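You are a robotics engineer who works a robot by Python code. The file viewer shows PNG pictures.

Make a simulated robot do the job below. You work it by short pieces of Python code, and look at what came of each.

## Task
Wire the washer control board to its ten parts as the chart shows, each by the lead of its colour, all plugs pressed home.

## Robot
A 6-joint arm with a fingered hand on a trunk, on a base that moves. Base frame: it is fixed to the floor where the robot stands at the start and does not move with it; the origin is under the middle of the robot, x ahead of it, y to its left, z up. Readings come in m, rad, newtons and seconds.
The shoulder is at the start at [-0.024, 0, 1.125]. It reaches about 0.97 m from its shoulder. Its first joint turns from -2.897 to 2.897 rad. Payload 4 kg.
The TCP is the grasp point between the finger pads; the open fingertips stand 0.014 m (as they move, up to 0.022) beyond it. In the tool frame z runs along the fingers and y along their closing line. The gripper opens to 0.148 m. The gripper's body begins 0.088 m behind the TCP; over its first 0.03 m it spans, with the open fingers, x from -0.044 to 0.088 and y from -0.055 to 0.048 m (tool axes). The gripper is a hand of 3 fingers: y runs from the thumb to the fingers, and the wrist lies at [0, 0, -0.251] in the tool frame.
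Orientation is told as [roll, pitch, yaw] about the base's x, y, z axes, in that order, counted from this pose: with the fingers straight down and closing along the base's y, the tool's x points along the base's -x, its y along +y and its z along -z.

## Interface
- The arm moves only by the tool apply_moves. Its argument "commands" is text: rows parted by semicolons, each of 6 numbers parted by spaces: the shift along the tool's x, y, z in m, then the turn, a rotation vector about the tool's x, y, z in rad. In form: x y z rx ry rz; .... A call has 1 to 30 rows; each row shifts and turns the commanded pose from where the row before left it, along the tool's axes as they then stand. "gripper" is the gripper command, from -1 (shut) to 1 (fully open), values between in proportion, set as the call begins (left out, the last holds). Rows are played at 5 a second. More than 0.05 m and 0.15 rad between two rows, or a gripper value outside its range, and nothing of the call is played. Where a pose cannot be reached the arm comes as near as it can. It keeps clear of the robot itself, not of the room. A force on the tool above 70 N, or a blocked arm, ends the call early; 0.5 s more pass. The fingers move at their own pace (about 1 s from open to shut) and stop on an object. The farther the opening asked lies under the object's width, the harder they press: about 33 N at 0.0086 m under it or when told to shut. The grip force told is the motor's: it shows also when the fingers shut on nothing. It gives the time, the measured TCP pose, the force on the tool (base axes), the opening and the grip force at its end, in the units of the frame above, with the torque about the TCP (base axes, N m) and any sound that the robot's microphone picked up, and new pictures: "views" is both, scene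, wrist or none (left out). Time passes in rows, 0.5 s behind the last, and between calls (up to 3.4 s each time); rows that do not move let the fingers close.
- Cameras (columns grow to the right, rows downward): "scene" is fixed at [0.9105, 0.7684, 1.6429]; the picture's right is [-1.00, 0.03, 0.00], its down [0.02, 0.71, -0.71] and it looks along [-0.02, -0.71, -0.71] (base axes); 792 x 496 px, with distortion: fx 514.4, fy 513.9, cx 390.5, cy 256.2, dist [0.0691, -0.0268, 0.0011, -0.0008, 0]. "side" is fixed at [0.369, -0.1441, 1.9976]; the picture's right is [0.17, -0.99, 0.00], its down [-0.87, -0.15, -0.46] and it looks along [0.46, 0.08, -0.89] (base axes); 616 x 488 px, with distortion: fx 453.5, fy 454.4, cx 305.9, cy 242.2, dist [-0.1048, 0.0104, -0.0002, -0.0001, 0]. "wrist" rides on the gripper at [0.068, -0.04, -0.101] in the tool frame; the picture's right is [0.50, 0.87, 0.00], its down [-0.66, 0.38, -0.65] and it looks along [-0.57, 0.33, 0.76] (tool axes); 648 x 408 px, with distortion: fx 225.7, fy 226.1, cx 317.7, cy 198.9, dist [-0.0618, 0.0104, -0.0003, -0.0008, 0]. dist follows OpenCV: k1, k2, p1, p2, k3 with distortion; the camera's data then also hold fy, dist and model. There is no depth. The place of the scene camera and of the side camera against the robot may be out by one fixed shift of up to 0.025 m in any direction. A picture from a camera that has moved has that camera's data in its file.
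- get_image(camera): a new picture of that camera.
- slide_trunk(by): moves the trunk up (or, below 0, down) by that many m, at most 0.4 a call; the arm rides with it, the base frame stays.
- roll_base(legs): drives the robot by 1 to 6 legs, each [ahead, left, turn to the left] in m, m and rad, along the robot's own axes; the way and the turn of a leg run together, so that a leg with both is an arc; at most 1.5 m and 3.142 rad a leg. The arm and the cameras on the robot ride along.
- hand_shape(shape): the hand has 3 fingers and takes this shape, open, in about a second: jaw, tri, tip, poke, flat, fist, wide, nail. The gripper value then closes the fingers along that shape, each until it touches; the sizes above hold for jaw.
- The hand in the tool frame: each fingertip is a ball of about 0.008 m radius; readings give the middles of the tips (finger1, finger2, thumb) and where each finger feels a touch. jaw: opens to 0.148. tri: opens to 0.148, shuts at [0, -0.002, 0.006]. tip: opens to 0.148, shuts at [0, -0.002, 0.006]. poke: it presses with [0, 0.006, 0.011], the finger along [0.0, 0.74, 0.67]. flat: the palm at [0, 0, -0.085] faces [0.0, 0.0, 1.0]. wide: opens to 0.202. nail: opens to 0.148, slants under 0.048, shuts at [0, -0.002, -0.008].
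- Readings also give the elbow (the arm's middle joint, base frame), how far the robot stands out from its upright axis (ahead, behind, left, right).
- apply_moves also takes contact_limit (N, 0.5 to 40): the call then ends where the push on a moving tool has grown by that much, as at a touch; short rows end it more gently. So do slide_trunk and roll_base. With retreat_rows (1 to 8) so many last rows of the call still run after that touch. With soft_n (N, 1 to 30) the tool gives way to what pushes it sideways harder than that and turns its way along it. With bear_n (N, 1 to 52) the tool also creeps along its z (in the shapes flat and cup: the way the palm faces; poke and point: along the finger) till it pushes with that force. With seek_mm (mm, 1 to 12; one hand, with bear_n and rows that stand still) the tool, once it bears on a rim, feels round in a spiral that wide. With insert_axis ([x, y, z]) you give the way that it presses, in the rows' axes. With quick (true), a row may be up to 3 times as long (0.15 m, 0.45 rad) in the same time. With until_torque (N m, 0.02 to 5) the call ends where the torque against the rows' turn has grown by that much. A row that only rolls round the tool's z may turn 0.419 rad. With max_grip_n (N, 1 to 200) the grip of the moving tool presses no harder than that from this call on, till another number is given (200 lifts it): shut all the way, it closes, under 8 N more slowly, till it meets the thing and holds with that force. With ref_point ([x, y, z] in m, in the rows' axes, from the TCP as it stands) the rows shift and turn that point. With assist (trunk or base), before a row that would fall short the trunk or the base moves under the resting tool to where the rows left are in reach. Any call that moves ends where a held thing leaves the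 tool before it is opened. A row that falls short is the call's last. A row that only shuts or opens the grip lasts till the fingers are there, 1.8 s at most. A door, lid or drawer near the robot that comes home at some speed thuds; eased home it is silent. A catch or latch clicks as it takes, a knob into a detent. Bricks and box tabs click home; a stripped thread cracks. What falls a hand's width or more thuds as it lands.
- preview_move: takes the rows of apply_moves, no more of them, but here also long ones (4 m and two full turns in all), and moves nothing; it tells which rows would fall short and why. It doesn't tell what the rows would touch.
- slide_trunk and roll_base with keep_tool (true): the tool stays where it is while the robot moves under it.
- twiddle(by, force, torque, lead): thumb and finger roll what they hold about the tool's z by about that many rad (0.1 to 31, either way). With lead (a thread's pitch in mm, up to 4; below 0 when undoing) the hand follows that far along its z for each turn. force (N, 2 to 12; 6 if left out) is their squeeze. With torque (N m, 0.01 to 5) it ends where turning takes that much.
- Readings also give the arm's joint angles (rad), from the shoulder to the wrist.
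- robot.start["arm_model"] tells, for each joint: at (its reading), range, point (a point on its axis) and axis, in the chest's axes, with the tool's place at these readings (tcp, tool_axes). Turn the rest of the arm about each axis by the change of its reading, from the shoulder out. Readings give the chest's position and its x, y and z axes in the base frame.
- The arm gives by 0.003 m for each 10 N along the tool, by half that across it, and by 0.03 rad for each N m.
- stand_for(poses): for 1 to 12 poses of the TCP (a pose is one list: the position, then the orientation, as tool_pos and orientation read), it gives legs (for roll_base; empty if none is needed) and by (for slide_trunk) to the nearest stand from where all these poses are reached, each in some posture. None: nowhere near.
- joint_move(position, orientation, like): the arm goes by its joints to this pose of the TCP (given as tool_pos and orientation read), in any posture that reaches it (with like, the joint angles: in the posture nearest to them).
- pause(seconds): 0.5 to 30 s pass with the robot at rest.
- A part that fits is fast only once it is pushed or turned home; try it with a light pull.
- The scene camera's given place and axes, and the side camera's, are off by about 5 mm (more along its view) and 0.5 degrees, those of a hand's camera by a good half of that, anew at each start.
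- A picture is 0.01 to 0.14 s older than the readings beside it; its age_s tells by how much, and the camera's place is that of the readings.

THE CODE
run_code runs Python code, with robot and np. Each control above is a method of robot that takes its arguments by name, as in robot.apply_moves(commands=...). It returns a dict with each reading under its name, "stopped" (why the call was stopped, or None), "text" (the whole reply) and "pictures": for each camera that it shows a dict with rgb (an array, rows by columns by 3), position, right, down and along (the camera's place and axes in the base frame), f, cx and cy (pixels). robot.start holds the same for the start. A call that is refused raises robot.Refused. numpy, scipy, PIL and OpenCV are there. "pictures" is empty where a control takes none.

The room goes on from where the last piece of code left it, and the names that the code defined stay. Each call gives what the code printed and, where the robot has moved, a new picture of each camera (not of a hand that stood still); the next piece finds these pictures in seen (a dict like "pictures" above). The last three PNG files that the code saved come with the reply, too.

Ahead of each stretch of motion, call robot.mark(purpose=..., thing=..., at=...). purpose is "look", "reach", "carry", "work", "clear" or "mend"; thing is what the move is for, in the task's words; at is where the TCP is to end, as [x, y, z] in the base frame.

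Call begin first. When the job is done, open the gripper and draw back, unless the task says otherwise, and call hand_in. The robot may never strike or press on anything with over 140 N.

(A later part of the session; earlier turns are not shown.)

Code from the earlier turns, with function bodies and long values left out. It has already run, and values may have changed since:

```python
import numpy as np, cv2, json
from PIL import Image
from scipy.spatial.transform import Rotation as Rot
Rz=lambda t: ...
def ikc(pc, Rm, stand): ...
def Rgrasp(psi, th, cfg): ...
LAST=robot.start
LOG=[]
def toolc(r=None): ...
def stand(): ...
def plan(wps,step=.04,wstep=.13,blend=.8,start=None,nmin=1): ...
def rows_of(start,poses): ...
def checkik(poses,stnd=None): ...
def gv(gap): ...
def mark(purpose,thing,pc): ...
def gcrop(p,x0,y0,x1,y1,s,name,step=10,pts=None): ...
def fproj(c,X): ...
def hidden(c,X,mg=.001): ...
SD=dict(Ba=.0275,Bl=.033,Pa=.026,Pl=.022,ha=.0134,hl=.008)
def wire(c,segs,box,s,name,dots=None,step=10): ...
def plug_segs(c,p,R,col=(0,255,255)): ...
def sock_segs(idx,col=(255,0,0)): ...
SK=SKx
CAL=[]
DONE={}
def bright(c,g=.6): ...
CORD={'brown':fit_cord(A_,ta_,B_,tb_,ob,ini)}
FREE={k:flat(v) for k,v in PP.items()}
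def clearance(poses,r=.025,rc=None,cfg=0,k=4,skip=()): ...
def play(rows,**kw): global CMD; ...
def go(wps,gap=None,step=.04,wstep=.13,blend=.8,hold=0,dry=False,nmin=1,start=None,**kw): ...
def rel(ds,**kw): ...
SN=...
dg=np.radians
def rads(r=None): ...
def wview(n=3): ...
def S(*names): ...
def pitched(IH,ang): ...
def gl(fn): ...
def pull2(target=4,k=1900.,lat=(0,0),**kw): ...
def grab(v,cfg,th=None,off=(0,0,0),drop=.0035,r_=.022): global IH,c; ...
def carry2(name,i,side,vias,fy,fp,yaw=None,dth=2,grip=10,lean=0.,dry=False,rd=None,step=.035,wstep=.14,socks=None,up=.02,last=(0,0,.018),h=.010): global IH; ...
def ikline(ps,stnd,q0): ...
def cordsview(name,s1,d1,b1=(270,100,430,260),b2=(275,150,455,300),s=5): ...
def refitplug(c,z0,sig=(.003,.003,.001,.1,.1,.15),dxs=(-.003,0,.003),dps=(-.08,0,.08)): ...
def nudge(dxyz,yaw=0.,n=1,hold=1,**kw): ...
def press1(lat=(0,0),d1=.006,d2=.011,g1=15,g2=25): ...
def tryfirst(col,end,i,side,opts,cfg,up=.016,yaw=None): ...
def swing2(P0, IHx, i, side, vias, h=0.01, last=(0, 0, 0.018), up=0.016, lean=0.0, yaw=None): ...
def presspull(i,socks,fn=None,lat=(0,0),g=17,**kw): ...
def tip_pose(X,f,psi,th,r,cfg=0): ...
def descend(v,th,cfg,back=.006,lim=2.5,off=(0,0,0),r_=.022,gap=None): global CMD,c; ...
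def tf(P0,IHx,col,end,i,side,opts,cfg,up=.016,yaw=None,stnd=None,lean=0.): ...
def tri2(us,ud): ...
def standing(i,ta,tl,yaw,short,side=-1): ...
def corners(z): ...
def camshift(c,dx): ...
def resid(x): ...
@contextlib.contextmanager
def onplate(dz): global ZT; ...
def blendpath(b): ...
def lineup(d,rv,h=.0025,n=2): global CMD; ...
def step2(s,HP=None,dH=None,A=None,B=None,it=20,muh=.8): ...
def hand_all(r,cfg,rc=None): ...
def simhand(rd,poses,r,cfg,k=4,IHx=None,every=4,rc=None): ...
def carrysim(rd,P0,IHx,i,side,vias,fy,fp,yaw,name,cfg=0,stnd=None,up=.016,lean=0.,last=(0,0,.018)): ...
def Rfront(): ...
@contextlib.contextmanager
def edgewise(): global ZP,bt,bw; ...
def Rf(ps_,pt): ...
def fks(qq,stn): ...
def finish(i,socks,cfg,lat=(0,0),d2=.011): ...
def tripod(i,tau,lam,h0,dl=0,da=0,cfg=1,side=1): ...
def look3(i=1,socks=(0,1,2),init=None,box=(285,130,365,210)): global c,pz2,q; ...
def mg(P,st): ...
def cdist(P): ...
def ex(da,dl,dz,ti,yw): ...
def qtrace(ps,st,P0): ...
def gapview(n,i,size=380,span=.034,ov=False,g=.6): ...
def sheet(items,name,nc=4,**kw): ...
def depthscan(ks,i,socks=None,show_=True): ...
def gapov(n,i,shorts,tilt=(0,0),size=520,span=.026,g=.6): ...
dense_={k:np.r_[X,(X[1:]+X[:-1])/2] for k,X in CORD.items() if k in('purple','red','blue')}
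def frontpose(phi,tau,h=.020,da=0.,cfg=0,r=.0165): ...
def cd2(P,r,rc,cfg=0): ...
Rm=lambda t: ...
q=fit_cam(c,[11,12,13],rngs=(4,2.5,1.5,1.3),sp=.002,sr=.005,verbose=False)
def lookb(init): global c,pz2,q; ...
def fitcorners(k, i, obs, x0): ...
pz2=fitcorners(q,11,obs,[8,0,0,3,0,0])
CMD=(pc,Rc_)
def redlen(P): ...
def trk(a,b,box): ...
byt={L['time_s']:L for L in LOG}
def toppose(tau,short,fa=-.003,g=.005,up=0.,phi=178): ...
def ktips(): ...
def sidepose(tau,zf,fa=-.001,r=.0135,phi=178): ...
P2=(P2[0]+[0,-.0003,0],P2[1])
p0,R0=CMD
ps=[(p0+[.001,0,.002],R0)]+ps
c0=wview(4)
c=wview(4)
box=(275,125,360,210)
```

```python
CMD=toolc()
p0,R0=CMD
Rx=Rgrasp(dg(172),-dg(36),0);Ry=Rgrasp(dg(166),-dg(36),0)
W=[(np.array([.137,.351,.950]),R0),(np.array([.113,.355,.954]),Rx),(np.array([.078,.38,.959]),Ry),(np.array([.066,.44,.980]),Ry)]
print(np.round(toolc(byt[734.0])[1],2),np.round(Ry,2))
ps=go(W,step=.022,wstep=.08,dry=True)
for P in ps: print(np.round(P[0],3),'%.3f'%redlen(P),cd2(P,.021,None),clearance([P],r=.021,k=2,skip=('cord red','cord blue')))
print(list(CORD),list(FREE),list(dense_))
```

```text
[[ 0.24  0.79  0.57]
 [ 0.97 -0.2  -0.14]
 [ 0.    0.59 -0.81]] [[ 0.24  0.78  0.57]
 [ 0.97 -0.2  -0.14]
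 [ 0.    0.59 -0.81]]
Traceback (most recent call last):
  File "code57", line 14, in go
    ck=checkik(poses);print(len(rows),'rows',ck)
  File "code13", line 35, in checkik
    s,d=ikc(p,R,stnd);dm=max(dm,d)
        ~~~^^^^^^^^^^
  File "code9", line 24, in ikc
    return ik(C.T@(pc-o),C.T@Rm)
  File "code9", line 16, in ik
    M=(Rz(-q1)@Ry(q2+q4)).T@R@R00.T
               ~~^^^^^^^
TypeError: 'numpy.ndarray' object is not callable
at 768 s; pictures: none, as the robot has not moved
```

```python
RA,RB=Rx,Ry
try: S('Rz')
except Exception as e: print(e)
Rx=lambda a:Rot.from_rotvec([a,0,0]).as_matrix()
Ry=lambda a:Rot.from_rotvec([0,a,0]).as_matrix()
print(Rz(.3),Rot.from_rotvec([0,0,.3]).as_matrix())
s_,d_=ikc(*toolc(),stand());print([np.round(v,2) for v in s_],LAST['joint angles'])
ps=go(W,step=.022,wstep=.08,dry=True)
for P in ps: print(np.round(P[0],3),'%.3f'%redlen(P),cd2(P,.021,None),clearance([P],r=.021,k=2,skip=('cord red','cord blue')))
print(list(CORD),list(FREE),list(dense_))
```

```text
Rz=lambda t:Rot.from_euler('z',t).as_matrix()
[[ 0.9553 -0.2955  0.    ]
 [ 0.2955  0.9553  0.    ]
 [ 0.      0.      1.    ]] [[ 0.9553 -0.2955  0.    ]
 [ 0.2955  0.9553  0.    ]
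 [ 0.      0.      1.    ]]
[array([ 0.02,  0.54,  0.  ,  1.75, -0.04,  0.16,  0.05]), array([ 0.02,  0.54,  0.  ,  1.75,  3.1 , -0.16, -3.09])] [0.028, 0.532, 0.0, 1.766, -0.016, 0.157, 0.021]
8 rows margin 0.53 reach 0.510 jump 0.92
[0.135 0.352 0.95 ] 0.360 {'blue': -2, 'purple': 41, 'red': -7, 'sock11': 12, 'part11': 8, 'plug11': 3, 'part10': 61, 'plug10': 54, 'chart': 68} [((3.1, 0, 12), 'plug11'), ((8.4, 0, 24), 'part11')]
[0.12  0.354 0.953] 0.358 {'blue': 11, 'purple': 54, 'red': -7, 'sock11': 22, 'part11': 12, 'plug11': 9, 'part10': 62, 'plug10': 54, 'chart': 81} [((9.2, 0, 12), 'plug11'), ((12.1, 0, 24), 'part11')]
[0.104 0.362 0.955] 0.360 {'blue': 24, 'purple': 68, 'red': 4, 'sock11': 32, 'part11': 23, 'plug11': 24, 'part10': 59, 'plug10': 54, 'chart': 96} [((22.9, 0, 24), 'part11'), ((23.8, 0, 12), 'plug11')]
[0.087 0.374 0.958] 0.370 {'blue': 41, 'purple': 81, 'red': 17, 'sock11': 47, 'part11': 38, 'plug11': 42, 'part10': 53, 'plug10': 54, 'chart': 111} [((38.1, 0, 12), 'part11'), ((41.6, 0, 12), 'plug11')]
[0.077 0.39  0.963] 0.387 {'blue': 58, 'purple': 94, 'red': 34, 'sock11': 59, 'part11': 48, 'plug11': 55, 'part10': 50, 'plug10': 55, 'chart': 121} [((47.6, 0, 12), 'part11'), ((49.9, 0, 0), 'part10')]
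[0.072 0.41  0.969] 0.410 {'blue': 74, 'purple': 110, 'red': 53, 'sock11': 71, 'part11': 59, 'plug11': 68, 'part10': 52, 'plug10': 54, 'chart': 126} [((52.0, 0, 0), 'part10'), ((54.5, 0, 0), 'plug10')]
[0.068 0.43  0.976] 0.437 {'blue': 89, 'purple': 127, 'red': 59, 'sock11': 86, 'part11': 75, 'plug11': 83, 'part10': 60, 'plug10': 58, 'chart': 130} [((58.0, 0, 0), 'plug10'), ((59.6, 0, 0), 'part10')]
[0.066 0.44  0.98 ] 0.452 {'blue': 97, 'purple': 136, 'red': 62, 'sock11': 95, 'part11': 83, 'plug11': 92, 'part10': 64, 'plug10': 61, 'chart': 132} [((61.4, 0, 0), 'plug10'), ((63.7, 0, 0), 'part10')]
['brown', 'green', 'yellow', 'blue', 'orange', 'black', 'white', 'pink', 'purple', 'red'] [] ['blue', 'purple', 'red']
at 768 s; pictures: none, as the robot has not moved
```

```python
def qs_(ps):
    q_=np.array(LAST['joint angles']);o=[]
    for p,R in ps:
        s,d=ikc(p,R,stand());q_=min(s,key=lambda v:np.abs(v-q_).sum());o.append(np.round(q_[4:],2).tolist())
    return o
for t1,t2,ph in((32,30,178),(30,26,178),(32,32,178),(30,28,172)):
    W=[(np.array([.137,.351,.950]),R0),(np.array([.113,.355,.954]),Rgrasp(dg(178),-dg(t1),0)),(np.array([.078,.38,.959]),Rgrasp(dg(ph),-dg(t2),0)),(np.array([.066,.44,.980]),Rgrasp(dg(ph),-dg(t2),0))]
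    ps=go(W,step=.022,wstep=.08,dry=True);print(t1,t2,ph,qs_(ps));print([cd2(P,.021,None)['red'] for P in ps],['%.3f'%redlen(P) for P in ps[:4]])
```

```text
8 rows margin 0.58 reach 0.510 jump 0.16
32 30 178 [[-0.05, 0.15, 0.06], [-0.08, 0.12, 0.1], [-0.18, 0.12, 0.21], [-0.29, 0.13, 0.34], [-0.42, 0.14, 0.5], [-0.53, 0.17, 0.64], [-0.61, 0.19, 0.75], [-0.63, 0.21, 0.79]]
[-7, -9, 2, 16, 30, 47, 63, 66] ['0.361', '0.364', '0.370', '0.379']
8 rows margin 0.64 reach 0.511 jump 0.10
30 26 178 [[-0.04, 0.16, 0.05], [-0.05, 0.17, 0.07], [-0.09, 0.2, 0.13], [-0.14, 0.24, 0.19], [-0.21, 0.25, 0.28], [-0.28, 0.27, 0.39], [-0.34, 0.29, 0.48], [-0.37, 0.3, 0.53]]
[-7, -9, 2, 15, 29, 45, 61, 66] ['0.361', '0.365', '0.371', '0.380']
8 rows margin 0.56 reach 0.510 jump 0.28
32 32 178 [[-0.05, 0.15, 0.06], [-0.08, 0.12, 0.1], [-0.23, 0.09, 0.26], [-0.49, 0.08, 0.55], [-0.71, 0.1, 0.79], [-0.81, 0.12, 0.92], [-0.85, 0.16, 1.0], [-0.87, 0.17, 1.03]]
[-7, -9, 3, 16, 31, 47, 63, 66] ['0.361', '0.364', '0.369', '0.379']
8 rows margin 0.62 reach 0.511 jump 0.27
30 28 172 [[-0.04, 0.16, 0.05], [-0.05, 0.17, 0.07], [-0.26, 0.18, 0.34], [-0.45, 0.21, 0.6], [-0.54, 0.23, 0.73], [-0.59, 0.26, 0.81], [-0.62, 0.29, 0.87], [-0.64, 0.3, 0.9]]
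[-7, -9, 2, 17, 31, 48, 61, 64] ['0.361', '0.365', '0.369', '0.377']
at 768 s; pictures: none, as the robot has not moved
```

```python
W=[(np.array([.137,.351,.950]),R0),(np.array([.113,.355,.954]),Rgrasp(dg(178),-dg(31),0)),(np.array([.078,.38,.959]),Rgrasp(dg(178),-dg(27),0)),(np.array([.062,.43,.975]),Rgrasp(dg(178),-dg(26),0))]
ps=go(W,step=.018,wstep=.08,dry=True)
mark('clear','blue plug at the cold valve',W[-1][0])
r=play([np.zeros(6)]*2+rows_of(CMD,ps),gripper=gv(.028),max_grip_n=200,contact_limit=8);print(rads())
c=wview(6);print(len(CAL))
```

```text
9 rows margin 0.62 reach 0.512 jump 0.08
t 774.5 tcp [0.0605 0.4281 0.9761] F [-0.1 -0.  -0.4] gap 0.0278 grip 0.1 |  | 
    stops so far: 2
    off command mm [-1.5 -1.9  1.1]
r [21.6 21.6 22.4] touch []
318
at 775 s; pictures: scene, wrist, side
```

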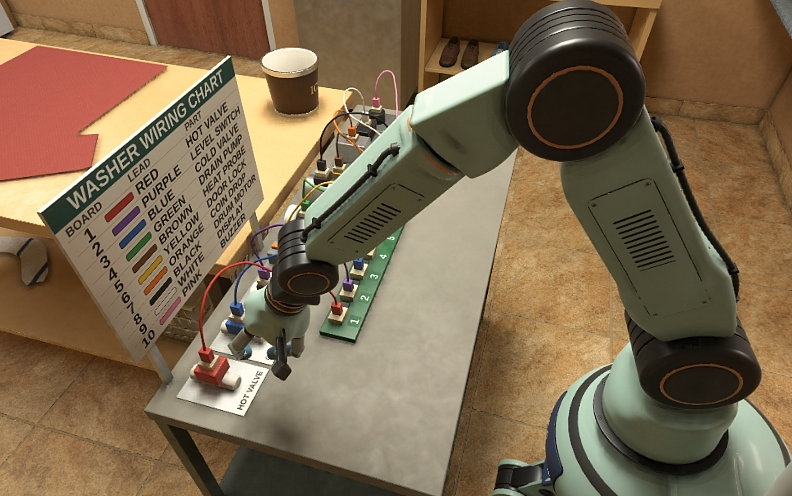

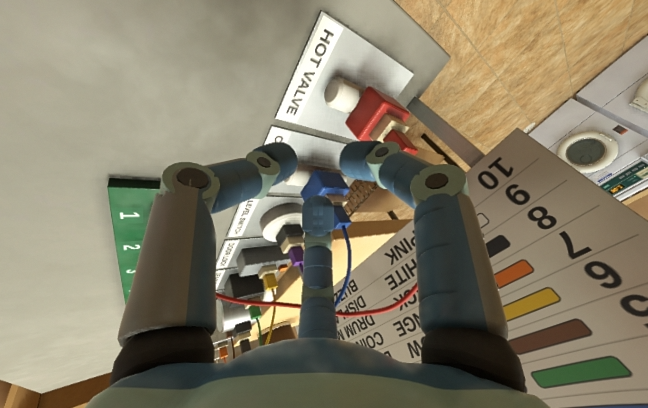

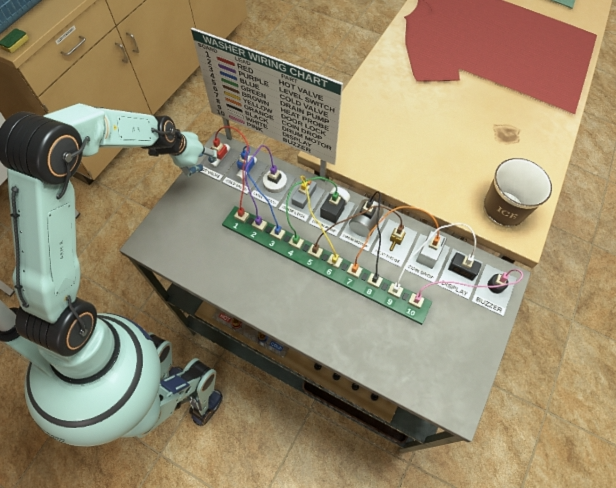

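```python
print(list(CAL[-1].keys()));print(list(CAL[-1]['raw'].keys()));print(DONE)
for f in ['hidden','fit_pose','search','plug_segs','sock_samples','sock_pts','avg']:
    try: S(f)
    except Exception as e: print(f,'ERR',e)
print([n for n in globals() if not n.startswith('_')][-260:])
```

```text
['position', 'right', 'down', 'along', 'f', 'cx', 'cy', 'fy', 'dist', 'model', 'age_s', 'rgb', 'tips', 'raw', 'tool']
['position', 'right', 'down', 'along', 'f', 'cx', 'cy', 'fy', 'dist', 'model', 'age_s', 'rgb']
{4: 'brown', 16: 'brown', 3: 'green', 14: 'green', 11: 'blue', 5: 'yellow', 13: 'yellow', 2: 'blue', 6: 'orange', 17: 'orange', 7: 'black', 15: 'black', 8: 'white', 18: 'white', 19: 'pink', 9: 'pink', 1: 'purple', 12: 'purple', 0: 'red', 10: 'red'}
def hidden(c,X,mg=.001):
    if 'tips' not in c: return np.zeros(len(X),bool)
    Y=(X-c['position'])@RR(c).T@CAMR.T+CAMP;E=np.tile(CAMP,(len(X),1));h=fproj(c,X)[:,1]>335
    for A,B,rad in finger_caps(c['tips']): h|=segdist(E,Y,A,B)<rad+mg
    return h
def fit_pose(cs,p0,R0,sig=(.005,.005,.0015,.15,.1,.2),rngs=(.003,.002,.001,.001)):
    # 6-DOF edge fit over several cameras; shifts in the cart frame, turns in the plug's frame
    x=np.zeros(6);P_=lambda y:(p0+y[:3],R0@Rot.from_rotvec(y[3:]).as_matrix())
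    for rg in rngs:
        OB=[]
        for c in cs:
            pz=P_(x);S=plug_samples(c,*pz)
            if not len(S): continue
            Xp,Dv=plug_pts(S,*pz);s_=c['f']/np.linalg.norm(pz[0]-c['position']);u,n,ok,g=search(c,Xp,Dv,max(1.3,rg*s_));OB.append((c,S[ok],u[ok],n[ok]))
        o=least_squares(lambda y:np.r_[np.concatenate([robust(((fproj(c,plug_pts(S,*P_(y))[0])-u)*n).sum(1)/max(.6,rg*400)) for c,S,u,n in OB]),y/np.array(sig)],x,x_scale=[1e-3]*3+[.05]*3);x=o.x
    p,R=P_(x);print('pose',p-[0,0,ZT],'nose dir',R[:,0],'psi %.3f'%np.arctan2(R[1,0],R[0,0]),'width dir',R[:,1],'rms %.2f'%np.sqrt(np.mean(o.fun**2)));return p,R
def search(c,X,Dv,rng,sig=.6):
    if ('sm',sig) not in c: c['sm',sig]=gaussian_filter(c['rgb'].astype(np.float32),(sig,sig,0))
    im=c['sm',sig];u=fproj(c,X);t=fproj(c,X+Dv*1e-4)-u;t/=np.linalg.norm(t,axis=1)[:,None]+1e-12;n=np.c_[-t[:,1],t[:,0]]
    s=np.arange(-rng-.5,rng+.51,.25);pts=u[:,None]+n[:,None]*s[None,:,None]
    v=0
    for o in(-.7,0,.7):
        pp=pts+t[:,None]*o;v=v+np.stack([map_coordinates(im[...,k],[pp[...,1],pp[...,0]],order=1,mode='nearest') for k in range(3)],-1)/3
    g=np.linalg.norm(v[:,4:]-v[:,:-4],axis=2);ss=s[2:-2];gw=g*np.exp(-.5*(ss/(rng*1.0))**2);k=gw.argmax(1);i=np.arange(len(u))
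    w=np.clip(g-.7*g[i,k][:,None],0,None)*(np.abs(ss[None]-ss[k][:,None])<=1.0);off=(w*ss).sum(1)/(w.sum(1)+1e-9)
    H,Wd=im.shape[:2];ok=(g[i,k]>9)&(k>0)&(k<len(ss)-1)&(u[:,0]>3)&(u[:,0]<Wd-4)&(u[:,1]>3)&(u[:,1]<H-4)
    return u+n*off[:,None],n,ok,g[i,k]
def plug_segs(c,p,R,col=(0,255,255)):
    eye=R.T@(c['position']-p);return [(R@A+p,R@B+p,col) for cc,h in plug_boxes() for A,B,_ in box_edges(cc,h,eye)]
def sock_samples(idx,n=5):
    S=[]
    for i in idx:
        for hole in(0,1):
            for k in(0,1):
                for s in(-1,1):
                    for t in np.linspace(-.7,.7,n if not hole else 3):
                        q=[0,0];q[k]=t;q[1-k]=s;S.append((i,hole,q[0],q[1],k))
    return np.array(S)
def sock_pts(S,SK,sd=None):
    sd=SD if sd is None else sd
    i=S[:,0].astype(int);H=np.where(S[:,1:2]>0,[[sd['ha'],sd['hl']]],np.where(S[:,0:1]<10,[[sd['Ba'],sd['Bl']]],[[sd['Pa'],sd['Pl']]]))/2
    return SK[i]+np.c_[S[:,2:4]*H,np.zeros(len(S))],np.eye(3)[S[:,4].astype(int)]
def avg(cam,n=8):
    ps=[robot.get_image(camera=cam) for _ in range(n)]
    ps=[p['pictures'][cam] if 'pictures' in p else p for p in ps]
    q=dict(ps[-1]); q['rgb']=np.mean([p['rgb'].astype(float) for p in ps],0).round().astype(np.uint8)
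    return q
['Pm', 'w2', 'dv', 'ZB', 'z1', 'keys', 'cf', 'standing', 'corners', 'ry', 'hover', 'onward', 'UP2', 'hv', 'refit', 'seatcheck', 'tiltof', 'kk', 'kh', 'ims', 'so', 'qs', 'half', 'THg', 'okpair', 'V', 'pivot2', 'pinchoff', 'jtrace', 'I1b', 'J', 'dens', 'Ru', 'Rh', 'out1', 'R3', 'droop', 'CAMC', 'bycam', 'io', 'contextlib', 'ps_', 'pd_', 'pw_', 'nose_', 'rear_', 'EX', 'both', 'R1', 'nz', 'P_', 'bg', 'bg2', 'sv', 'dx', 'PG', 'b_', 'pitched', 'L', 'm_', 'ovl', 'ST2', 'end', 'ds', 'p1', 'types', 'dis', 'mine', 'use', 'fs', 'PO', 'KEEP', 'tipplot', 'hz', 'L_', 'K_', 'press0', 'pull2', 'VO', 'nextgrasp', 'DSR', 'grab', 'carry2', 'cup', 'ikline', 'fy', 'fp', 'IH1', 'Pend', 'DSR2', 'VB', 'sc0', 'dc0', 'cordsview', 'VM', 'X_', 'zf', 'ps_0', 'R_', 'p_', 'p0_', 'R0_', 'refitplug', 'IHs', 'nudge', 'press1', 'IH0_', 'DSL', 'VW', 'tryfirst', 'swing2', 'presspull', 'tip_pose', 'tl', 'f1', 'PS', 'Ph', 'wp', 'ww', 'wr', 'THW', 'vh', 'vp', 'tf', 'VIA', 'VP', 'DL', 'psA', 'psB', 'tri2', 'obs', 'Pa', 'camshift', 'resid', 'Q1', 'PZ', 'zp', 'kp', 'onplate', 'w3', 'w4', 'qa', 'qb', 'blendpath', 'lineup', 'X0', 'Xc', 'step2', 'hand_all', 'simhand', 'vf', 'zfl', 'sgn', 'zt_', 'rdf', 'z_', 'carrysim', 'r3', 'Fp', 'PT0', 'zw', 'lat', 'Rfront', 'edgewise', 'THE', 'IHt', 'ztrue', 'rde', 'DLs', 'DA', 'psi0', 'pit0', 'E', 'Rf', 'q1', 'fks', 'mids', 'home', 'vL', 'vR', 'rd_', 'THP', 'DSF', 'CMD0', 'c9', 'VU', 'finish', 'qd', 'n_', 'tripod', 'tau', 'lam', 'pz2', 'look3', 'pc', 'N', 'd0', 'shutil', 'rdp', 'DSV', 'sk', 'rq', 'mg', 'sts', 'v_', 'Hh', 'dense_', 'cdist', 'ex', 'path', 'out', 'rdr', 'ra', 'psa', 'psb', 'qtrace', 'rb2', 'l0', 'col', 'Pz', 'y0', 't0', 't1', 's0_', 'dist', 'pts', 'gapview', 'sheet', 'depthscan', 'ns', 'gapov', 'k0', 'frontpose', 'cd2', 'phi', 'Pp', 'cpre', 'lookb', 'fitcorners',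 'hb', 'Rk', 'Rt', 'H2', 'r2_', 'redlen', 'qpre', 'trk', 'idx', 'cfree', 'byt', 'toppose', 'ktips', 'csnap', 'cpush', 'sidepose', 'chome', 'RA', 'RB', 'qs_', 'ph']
at 775 s; pictures: none, as the robot has not moved
```

```python
LP=np.array([toolc(L_x)[0] for L_x in LOG]);LT=np.array([L_x['time_s'] for L_x in LOG])
CT=[];j0=0
for k in CAL:
    if 'tool' not in k: CT.append(np.nan);continue
    dd=np.linalg.norm(LP-k['tool'][0],axis=1);dd[:max(0,j0-1)]+=.0004
    cand=np.where(dd<dd.min()+1e-5)[0];j=cand[0]
    CT.append(LT[j] if dd[j]<.004 else np.nan)
    if dd[j]<.001: j0=j
CT=np.array(CT);print(np.isnan(CT).sum(),np.round(CT[::12]))
TS={4:31.5,16:78.1,3:106,14:160.3,11:768,5:287,13:307.5,2:355.4,6:379.5,17:401.2,7:424.3,15:457.3,8:480.4,18:507.5,19:588.4,9:623,1:655.5,12:675.2,0:696.2,10:729.8}
VIEWS={}
for i in range(20):
    o=[]
    for n,k in enumerate(CAL):
        if not CT[n]>TS[i]+.3: continue
        X=SK[i]+np.array([[0,0,.002],[0,0,.012],[0,0,.024]]);v=X[0]-k['position'];dist_=np.linalg.norm(v)
        if v@k['along']<.45*dist_: continue
        u=fproj(k,X)
        if (u[:,0]<15).any() or (u[:,0]>633).any() or (u[:,1]<15).any(): continue
        if hidden(k,X,.003).any(): continue
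        el=np.degrees(np.arcsin(-v[2]/dist_));res=np.linalg.norm(fproj(k,X[:1]+[0,0,.001])-u[:1]);o.append((round(float(res),2),n,float(CT[n]),round(dist_,2),int(el)))
    VIEWS[i]=sorted(o,reverse=True);print(i,SN[i],len(o),[(a,b,c_,e) for a,b,c_,d_,e in VIEWS[i][:6]])
```

```text
0 [ 12.  45.  84. 123. 147. 177. 200. 228. 244. 273. 289. 334. 365. 398. 432. 452. 490. 525. 564. 605. 637. 650. 675. 714. 737. 751. 762.]
0 board socket 1 9 [(1.37, 288, 737.0, 33), (1.37, 287, 735.9, 33), (1.36, 289, 738.0, 33), (1.2, 291, 740.1, 35), (1.19, 290, 739.2, 35), (1.16, 286, 734.0, 35)]
1 board socket 2 30 [(1.35, 316, 768.0, 29), (1.35, 315, 766.5, 29), (1.35, 298, 747.8, 29), (1.34, 314, 765.0, 29), (1.34, 297, 747.2, 29), (1.33, 299, 749.7, 30)]
2 board socket 3 61 [(1.15, 316, 768.0, 24), (1.15, 315, 766.5, 24), (1.15, 313, 763.5, 24), (1.15, 310, 760.0, 24), (1.15, 308, 757.7, 25), (1.15, 298, 747.8, 23)]
3 board socket 4 52 [(1.65, 190, 485.7, 46), (1.63, 191, 488.2, 47), (1.07, 93, 239.8, 24), (1.07, 92, 239.8, 24), (1.03, 60, 176.7, 17), (1.02, 59, 175.2, 18)]
4 board socket 5 44 [(1.41, 12, 45.2, 61), (1.25, 15, 53.4, 66), (1.12, 10, 40.5, 65), (1.1, 128, 309.0, 45), (1.08, 60, 176.7, 20), (0.91, 57, 171.0, 26)]
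5 board socket 6 37 [(1.16, 201, 517.2, 20), (1.12, 200, 516.1, 21), (1.08, 125, 303.1, 19), (1.04, 253, 652.0, 20), (1.03, 255, 654.8, 20), (1.03, 254, 653.2, 21)]
6 board socket 7 31 [(1.14, 201, 517.2, 17), (1.11, 200, 516.1, 18), (1.0, 253, 652.0, 17), (0.99, 254, 653.2, 17), (0.98, 255, 654.8, 17), (0.97, 256, 655.5, 18)]
7 board socket 8 31 [(1.12, 201, 517.2, 14), (1.09, 200, 516.1, 15), (0.96, 253, 652.0, 15), (0.94, 255, 654.8, 15), (0.94, 254, 653.2, 15), (0.94, 199, 513.1, 18)]
8 board socket 9 32 [(1.56, 235, 621.8, 42), (1.5, 234, 620.9, 44), (1.47, 233, 619.9, 45), (1.41, 230, 613.9, 45), (1.37, 232, 616.5, 47), (1.28, 231, 614.7, 50)]
9 board socket 10 8 [(0.89, 253, 652.0, 11), (0.87, 255, 654.8, 11), (0.87, 254, 653.2, 11), (0.86, 256, 655.5, 12), (0.66, 252, 650.5, 10), (0.65, 251, 649.1, 10)]
10 the hot valve 2 [(0.97, 285, 731.2, 43), (0.97, 284, 731.2, 43)]
11 the cold valve 0 []
12 the level switch 31 [(1.01, 298, 747.8, 25), (1.01, 297, 747.2, 26), (1.0, 307, 755.9, 26), (1.0, 306, 755.9, 26), (1.0, 301, 751.6, 27), (1.0, 300, 750.8, 26)]
13 the door lock 45 [(2.02, 264, 675.2, 49), (2.02, 263, 675.2, 49), (1.84, 262, 671.9, 52), (1.74, 260, 669.2, 53), (1.72, 261, 670.2, 53), (1.67, 272, 696.2, 11)]
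14 the drain pump 62 [(1.27, 130, 321.2, 6), (1.17, 182, 456.5, 61), (1.15, 54, 161.4, 44), (1.14, 272, 696.2, 5), (1.13, 56, 166.9, 45), (1.12, 271, 693.0, 6)]
15 the drum motor 26 [(1.17, 201, 517.2, 1), (1.14, 200, 516.1, 1), (0.98, 199, 513.1, 5), (0.92, 272, 696.2, 0), (0.91, 271, 693.0, 0), (0.9, 270, 692.3, 0)]
16 the heat probe 58 [(1.56, 114, 280.5, 20), (1.56, 113, 280.5, 20), (1.54, 112, 278.2, 21), (1.44, 235, 621.8, 14), (1.43, 234, 620.9, 15), (1.43, 233, 619.9, 15)]
17 the coin drop 22 [(1.03, 204, 525.1, 7), (1.02, 203, 523.5, 7), (0.98, 202, 521.6, 10), (0.92, 201, 517.2, 4), (0.9, 200, 516.1, 4), (0.79, 199, 513.1, 7)]
18 the display 20 [(0.85, 201, 517.2, 5), (0.83, 200, 516.1, 5), (0.78, 230, 613.9, 12), (0.74, 199, 513.1, 7), (0.69, 225, 594.4, 21), (0.46, 272, 696.2, 3)]
19 the buzzer 19 [(0.69, 235, 621.8, 10), (0.69, 234, 620.9, 11), (0.69, 233, 619.9, 11), (0.67, 232, 616.5, 12), (0.4, 272, 696.2, 3), (0.4, 271, 693.0, 3)]
at 775 s; pictures: none, as the robot has not moved
```

```python
print([(a,b,c_,e) for a,b,c_,d_,e in VIEWS[16]][:30])
Image.fromarray(np.vstack([gapov(n,16,[.0012,.0036],size=460) for n in (114,235)])).save('a.png')
Image.fromarray(np.vstack([gapov(n,1,[.0012,.0036],size=460) for n in (316,287)])).save('b.png')
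```

```text
[(1.56, 114, 280.5, 20), (1.56, 113, 280.5, 20), (1.54, 112, 278.2, 21), (1.44, 235, 621.8, 14), (1.43, 234, 620.9, 15), (1.43, 233, 619.9, 15), (1.36, 232, 616.5, 17), (1.31, 231, 614.7, 18), (1.23, 230, 613.9, 16), (1.06, 32, 104.3, 10), (1.06, 31, 103.0, 10), (1.06, 29, 97.8, 9), (1.05, 30, 99.8, 10), (1.03, 165, 424.3, 13), (1.03, 28, 95.3, 11), (0.99, 164, 420.8, 15), (0.97, 27, 93.2, 14), (0.86, 201, 517.2, 8), (0.84, 200, 516.1, 9), (0.84, 84, 228.3, 24), (0.82, 186, 473.4, 13), (0.75, 199, 513.1, 12), (0.75, 176, 446.7, 36), (0.74, 100, 254.9, 7), (0.68, 99, 252.3, 10), (0.68, 98, 252.3, 9), (0.64, 272, 696.2, 5), (0.63, 271, 693.0, 5), (0.63, 270, 692.3, 6), (0.63, 268, 689.7, 7)]
at 775 s; pictures: a.png, b.png
```

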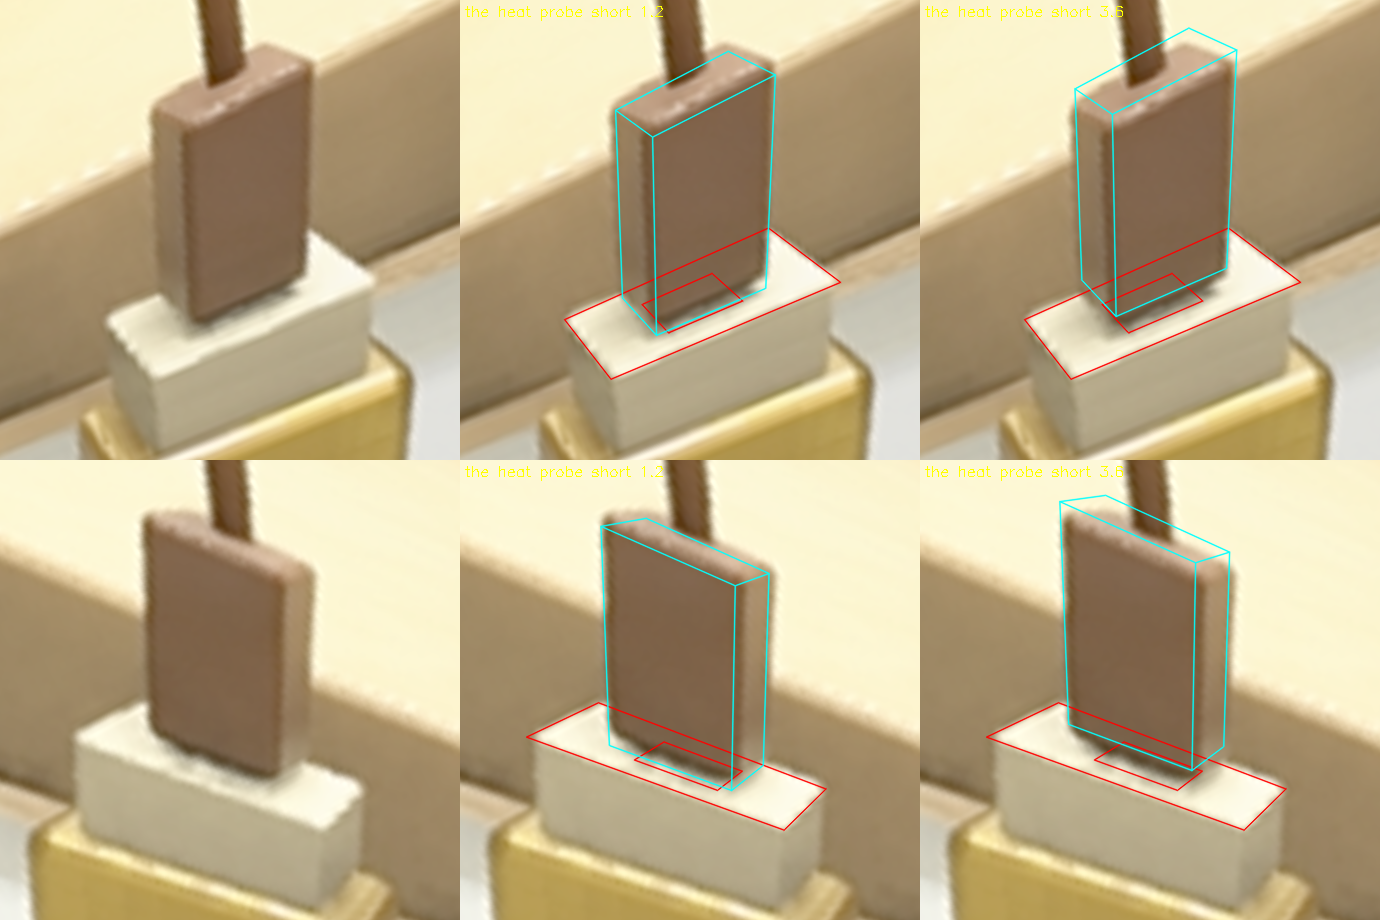

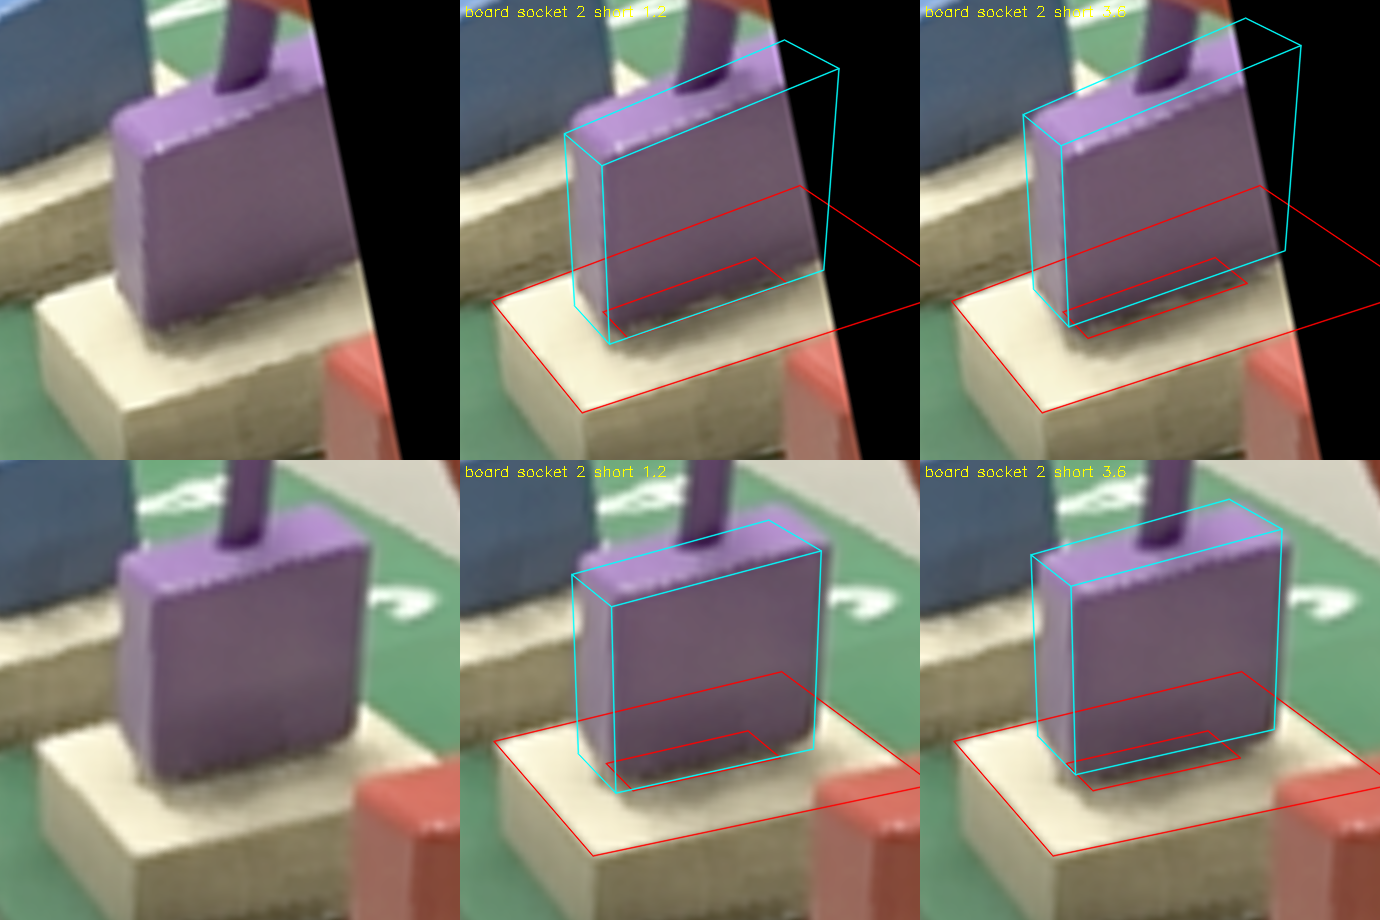

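```python
for f in ['depthscan','plug_samples','plug_pts','sheet']:
    try: S(f)
    except Exception as e: print(f,'ERR',e)
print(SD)
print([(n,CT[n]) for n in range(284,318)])
```

```text
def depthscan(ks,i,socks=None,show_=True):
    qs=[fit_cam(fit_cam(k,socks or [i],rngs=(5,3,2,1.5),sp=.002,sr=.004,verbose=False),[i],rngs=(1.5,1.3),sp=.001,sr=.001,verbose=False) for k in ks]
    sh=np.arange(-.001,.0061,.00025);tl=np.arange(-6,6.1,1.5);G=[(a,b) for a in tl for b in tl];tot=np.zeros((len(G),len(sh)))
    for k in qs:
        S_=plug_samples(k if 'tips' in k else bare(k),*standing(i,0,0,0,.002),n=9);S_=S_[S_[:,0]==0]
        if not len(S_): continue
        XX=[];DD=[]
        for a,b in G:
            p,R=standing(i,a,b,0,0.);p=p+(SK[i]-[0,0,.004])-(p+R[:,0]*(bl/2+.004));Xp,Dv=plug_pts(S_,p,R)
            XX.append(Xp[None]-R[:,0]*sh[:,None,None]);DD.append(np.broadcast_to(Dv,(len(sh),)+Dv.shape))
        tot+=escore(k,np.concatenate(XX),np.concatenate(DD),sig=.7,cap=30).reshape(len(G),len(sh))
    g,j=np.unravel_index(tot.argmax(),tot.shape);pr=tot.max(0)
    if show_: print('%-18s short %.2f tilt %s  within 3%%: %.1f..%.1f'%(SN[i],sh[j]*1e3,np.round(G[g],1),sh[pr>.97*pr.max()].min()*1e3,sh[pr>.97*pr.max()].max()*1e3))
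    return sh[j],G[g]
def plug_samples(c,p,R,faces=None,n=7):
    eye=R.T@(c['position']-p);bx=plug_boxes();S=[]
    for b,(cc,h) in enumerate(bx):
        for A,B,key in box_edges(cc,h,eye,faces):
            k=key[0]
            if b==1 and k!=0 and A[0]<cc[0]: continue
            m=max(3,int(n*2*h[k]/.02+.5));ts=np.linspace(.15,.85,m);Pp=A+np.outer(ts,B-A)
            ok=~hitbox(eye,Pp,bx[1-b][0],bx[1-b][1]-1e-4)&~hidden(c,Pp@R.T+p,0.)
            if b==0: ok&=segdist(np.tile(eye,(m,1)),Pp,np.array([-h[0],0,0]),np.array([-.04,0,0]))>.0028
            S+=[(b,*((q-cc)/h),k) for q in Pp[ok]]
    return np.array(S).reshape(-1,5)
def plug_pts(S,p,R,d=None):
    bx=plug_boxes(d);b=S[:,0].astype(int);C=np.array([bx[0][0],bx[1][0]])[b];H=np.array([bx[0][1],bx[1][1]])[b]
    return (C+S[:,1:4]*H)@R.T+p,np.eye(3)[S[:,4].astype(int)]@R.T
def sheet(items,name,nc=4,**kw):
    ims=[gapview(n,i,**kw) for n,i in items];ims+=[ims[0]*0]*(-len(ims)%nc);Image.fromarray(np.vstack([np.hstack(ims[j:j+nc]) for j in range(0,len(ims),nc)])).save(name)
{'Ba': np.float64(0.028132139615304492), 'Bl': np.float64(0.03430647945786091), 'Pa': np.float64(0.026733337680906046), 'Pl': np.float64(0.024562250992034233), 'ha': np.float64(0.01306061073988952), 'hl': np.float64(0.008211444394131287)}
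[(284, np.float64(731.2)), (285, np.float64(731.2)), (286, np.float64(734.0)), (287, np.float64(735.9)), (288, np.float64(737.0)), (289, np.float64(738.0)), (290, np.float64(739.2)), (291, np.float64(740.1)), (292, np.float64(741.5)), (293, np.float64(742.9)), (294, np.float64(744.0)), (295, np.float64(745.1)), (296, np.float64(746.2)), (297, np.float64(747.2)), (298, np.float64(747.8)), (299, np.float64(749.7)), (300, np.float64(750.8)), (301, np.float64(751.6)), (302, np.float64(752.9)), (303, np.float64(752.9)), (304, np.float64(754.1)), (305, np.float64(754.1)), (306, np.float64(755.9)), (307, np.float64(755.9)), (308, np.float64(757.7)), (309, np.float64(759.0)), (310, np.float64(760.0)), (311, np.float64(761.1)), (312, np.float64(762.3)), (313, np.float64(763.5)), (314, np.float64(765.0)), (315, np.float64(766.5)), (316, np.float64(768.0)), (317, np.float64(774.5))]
at 775 s; pictures: none, as the robot has not moved
```

```python
import time
t_0=time.time()
def groups(i,minres=.6,mx=6):
    o=[]
    for res,n,t,d_,el in VIEWS[i]:
        if res<minres: break
        if any(np.linalg.norm(CAL[n]['position']-CAL[m[1]]['position'])<.02 for m in o): continue
        o.append((res,n,t,el))
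    return o[:mx]
for n in (287,292,293,308,314): 
    s_,g_=depthscan([CAL[n]],11,show_=False);print('ref',n,CT[n],'%.2f'%(s_*1e3),g_)
RES={}
for i in range(10):
    RES[i]=[]
    for res,n,t,el in groups(i):
        try:
            s_,g_=depthscan([CAL[n]],i,show_=False);RES[i].append((n,int(t),el,res,round(s_*1e3,2)))
        except Exception as e: pass
    print(SN[i],RES[i])
print(time.time()-t_0)
```

```text
ref 287 735.9 4.75 (np.float64(-4.5), np.float64(0.0))
ref 292 741.5 4.50 (np.float64(6.0), np.float64(6.0))
ref 293 742.9 6.00 (np.float64(6.0), np.float64(6.0))
ref 308 757.7 2.50 (np.float64(4.5), np.float64(-1.5))
ref 314 765.0 1.25 (np.float64(4.5), np.float64(1.5))
board socket 1 [(288, 737, 33, 1.37, np.float64(0.75)), (291, 740, 35, 1.2, np.float64(1.75)), (286, 734, 35, 1.16, np.float64(1.75)), (273, 697, 41, 0.98, np.float64(1.0))]
board socket 2 [(316, 768, 29, 1.35, np.float64(4.0)), (288, 737, 26, 1.12, np.float64(3.25)), (291, 740, 28, 1.02, np.float64(3.5)), (273, 697, 32, 0.86, np.float64(1.25))]
board socket 3 [(316, 768, 24, 1.15, np.float64(1.0)), (199, 513, 33, 1.03, np.float64(2.0)), (166, 428, 23, 0.9, np.float64(1.75)), (170, 433, 28, 0.78, np.float64(2.25)), (142, 360, 29, 0.74, np.float64(2.75)), (227, 602, 8, 0.63, np.float64(-1.0))]
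board socket 4 [(190, 485, 46, 1.65, np.float64(1.75)), (191, 488, 47, 1.63, np.float64(1.5)), (93, 239, 24, 1.07, np.float64(2.0)), (60, 176, 17, 1.03, np.float64(1.0)), (294, 744, 21, 0.98, np.float64(1.5)), (199, 513, 32, 0.97, np.float64(2.25))]
board socket 5 [(12, 45, 61, 1.41, np.float64(1.0)), (15, 53, 66, 1.25, np.float64(0.75)), (128, 309, 45, 1.1, np.float64(1.5)), (60, 176, 20, 1.08, np.float64(3.25)), (57, 171, 26, 0.91, np.float64(1.25)), (85, 230, 40, 0.88, np.float64(2.0))]
board socket 6 [(201, 517, 20, 1.16, np.float64(3.25)), (125, 303, 19, 1.08, np.float64(1.75)), (253, 652, 20, 1.04, np.float64(4.5)), (199, 513, 25, 0.94, np.float64(0.75)), (158, 401, 19, 0.86, np.float64(3.0)), (229, 605, 9, 0.75, np.float64(1.25))]
board socket 7 [(201, 517, 17, 1.14, np.float64(1.0)), (253, 652, 17, 1.0, np.float64(2.0)), (199, 513, 21, 0.94, np.float64(1.0)), (252, 650, 15, 0.82, np.float64(1.75)), (227, 602, 13, 0.81, np.float64(1.0)), (198, 507, 14, 0.8, np.float64(1.75))]
board socket 8 [(201, 517, 14, 1.12, np.float64(1.25)), (253, 652, 15, 0.96, np.float64(0.75)), (199, 513, 18, 0.94, np.float64(0.75)), (198, 507, 17, 0.94, np.float64(1.25)), (229, 605, 12, 0.87, np.float64(1.25)), (216, 564, 16, 0.81, np.float64(1.5))]
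board socket 9 [(235, 621, 42, 1.56, np.float64(4.75)), (231, 614, 50, 1.28, np.float64(5.75)), (229, 605, 15, 0.95, np.float64(1.5)), (253, 652, 13, 0.92, np.float64(2.0)), (216, 564, 18, 0.92, np.float64(0.75)), (224, 588, 14, 0.9, np.float64(1.0))]
board socket 10 [(253, 652, 11, 0.89, np.float64(1.5)), (252, 650, 10, 0.66, np.float64(3.0))]
36.53215527534485
at 775 s; pictures: none, as the robot has not moved
```

```python
for i in range(10,20):
    RES[i]=[]
    for res,n,t,el in groups(i):
        try:
            s_,g_=depthscan([CAL[n]],i,show_=False);RES[i].append((n,int(t),el,res,round(s_*1e3,2)))
        except Exception as e: pass
    print(SN[i],RES[i])
```

```text
the hot valve [(285, 731, 43, 0.97, np.float64(0.75))]
the cold valve []
the level switch [(298, 747, 25, 1.01, np.float64(1.75)), (289, 738, 23, 0.96, np.float64(1.5)), (291, 740, 27, 0.93, np.float64(2.0)), (285, 731, 22, 0.63, np.float64(1.75))]
the door lock [(264, 675, 49, 2.02, np.float64(1.0)), (272, 696, 11, 1.67, np.float64(1.25)), (141, 355, 20, 1.04, np.float64(1.25)), (139, 350, 16, 1.0, np.float64(0.25)), (241, 638, 11, 0.83, np.float64(0.5)), (289, 738, 17, 0.74, np.float64(1.0))]
the drain pump [(130, 321, 6, 1.27, np.float64(0.5)), (182, 456, 61, 1.17, np.float64(6.0)), (54, 161, 44, 1.15, np.float64(1.0)), (272, 696, 5, 1.14, np.float64(2.25)), (268, 689, 9, 1.09, np.float64(0.75)), (85, 230, 22, 0.9, np.float64(2.25))]
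the drum motor [(201, 517, 1, 1.17, np.float64(-0.25)), (199, 513, 5, 0.98, np.float64(1.5)), (272, 696, 0, 0.92, np.float64(-0.25)), (268, 689, 2, 0.9, np.float64(0.0)), (189, 480, -1, 0.77, np.float64(-0.5)), (273, 697, 6, 0.75, np.float64(-0.75))]
the heat probe [(114, 280, 20, 1.56, np.float64(2.0)), (235, 621, 14, 1.44, np.float64(2.5)), (231, 614, 18, 1.31, np.float64(2.25)), (32, 104, 10, 1.06, np.float64(-1.0)), (165, 424, 13, 1.03, np.float64(1.25)), (27, 93, 14, 0.97, np.float64(3.5))]
the coin drop [(204, 525, 7, 1.03, np.float64(1.5)), (201, 517, 4, 0.92, np.float64(0.25)), (199, 513, 7, 0.79, np.float64(0.5))]
the display [(201, 517, 5, 0.85, np.float64(2.5)), (230, 613, 12, 0.78, np.float64(1.5)), (199, 513, 7, 0.74, np.float64(2.25)), (225, 594, 21, 0.69, np.float64(4.0))]
the buzzer [(235, 621, 10, 0.69, np.float64(2.75))]
at 775 s; pictures: none, as the robot has not moved
```

```python
S('gapview')
sheet([(288,0),(287,1),(287,2),(60,3),(60,4),(201,5),(201,6),(201,7),(229,8),(253,9),(253,5),(125,5)],'a.png')
sheet([(285,10),(287,11),(298,12),(272,13),(130,14),(201,15),(235,16),(204,17),(201,18),(230,18),(235,19),(272,14)],'b.png')
```

```text
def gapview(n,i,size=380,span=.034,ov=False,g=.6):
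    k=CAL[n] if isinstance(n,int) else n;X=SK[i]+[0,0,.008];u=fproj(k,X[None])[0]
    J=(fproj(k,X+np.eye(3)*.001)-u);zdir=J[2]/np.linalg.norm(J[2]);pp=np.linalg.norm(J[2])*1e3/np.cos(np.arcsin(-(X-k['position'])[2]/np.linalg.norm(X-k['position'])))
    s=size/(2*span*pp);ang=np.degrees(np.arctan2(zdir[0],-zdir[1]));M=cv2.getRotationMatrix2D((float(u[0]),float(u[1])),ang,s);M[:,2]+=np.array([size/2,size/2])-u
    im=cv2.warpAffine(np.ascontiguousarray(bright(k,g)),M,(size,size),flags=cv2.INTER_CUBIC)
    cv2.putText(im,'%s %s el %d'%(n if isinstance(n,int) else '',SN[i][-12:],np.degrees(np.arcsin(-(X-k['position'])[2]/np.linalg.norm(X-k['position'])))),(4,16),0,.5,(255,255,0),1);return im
at 775 s; pictures: a.png, b.png
```

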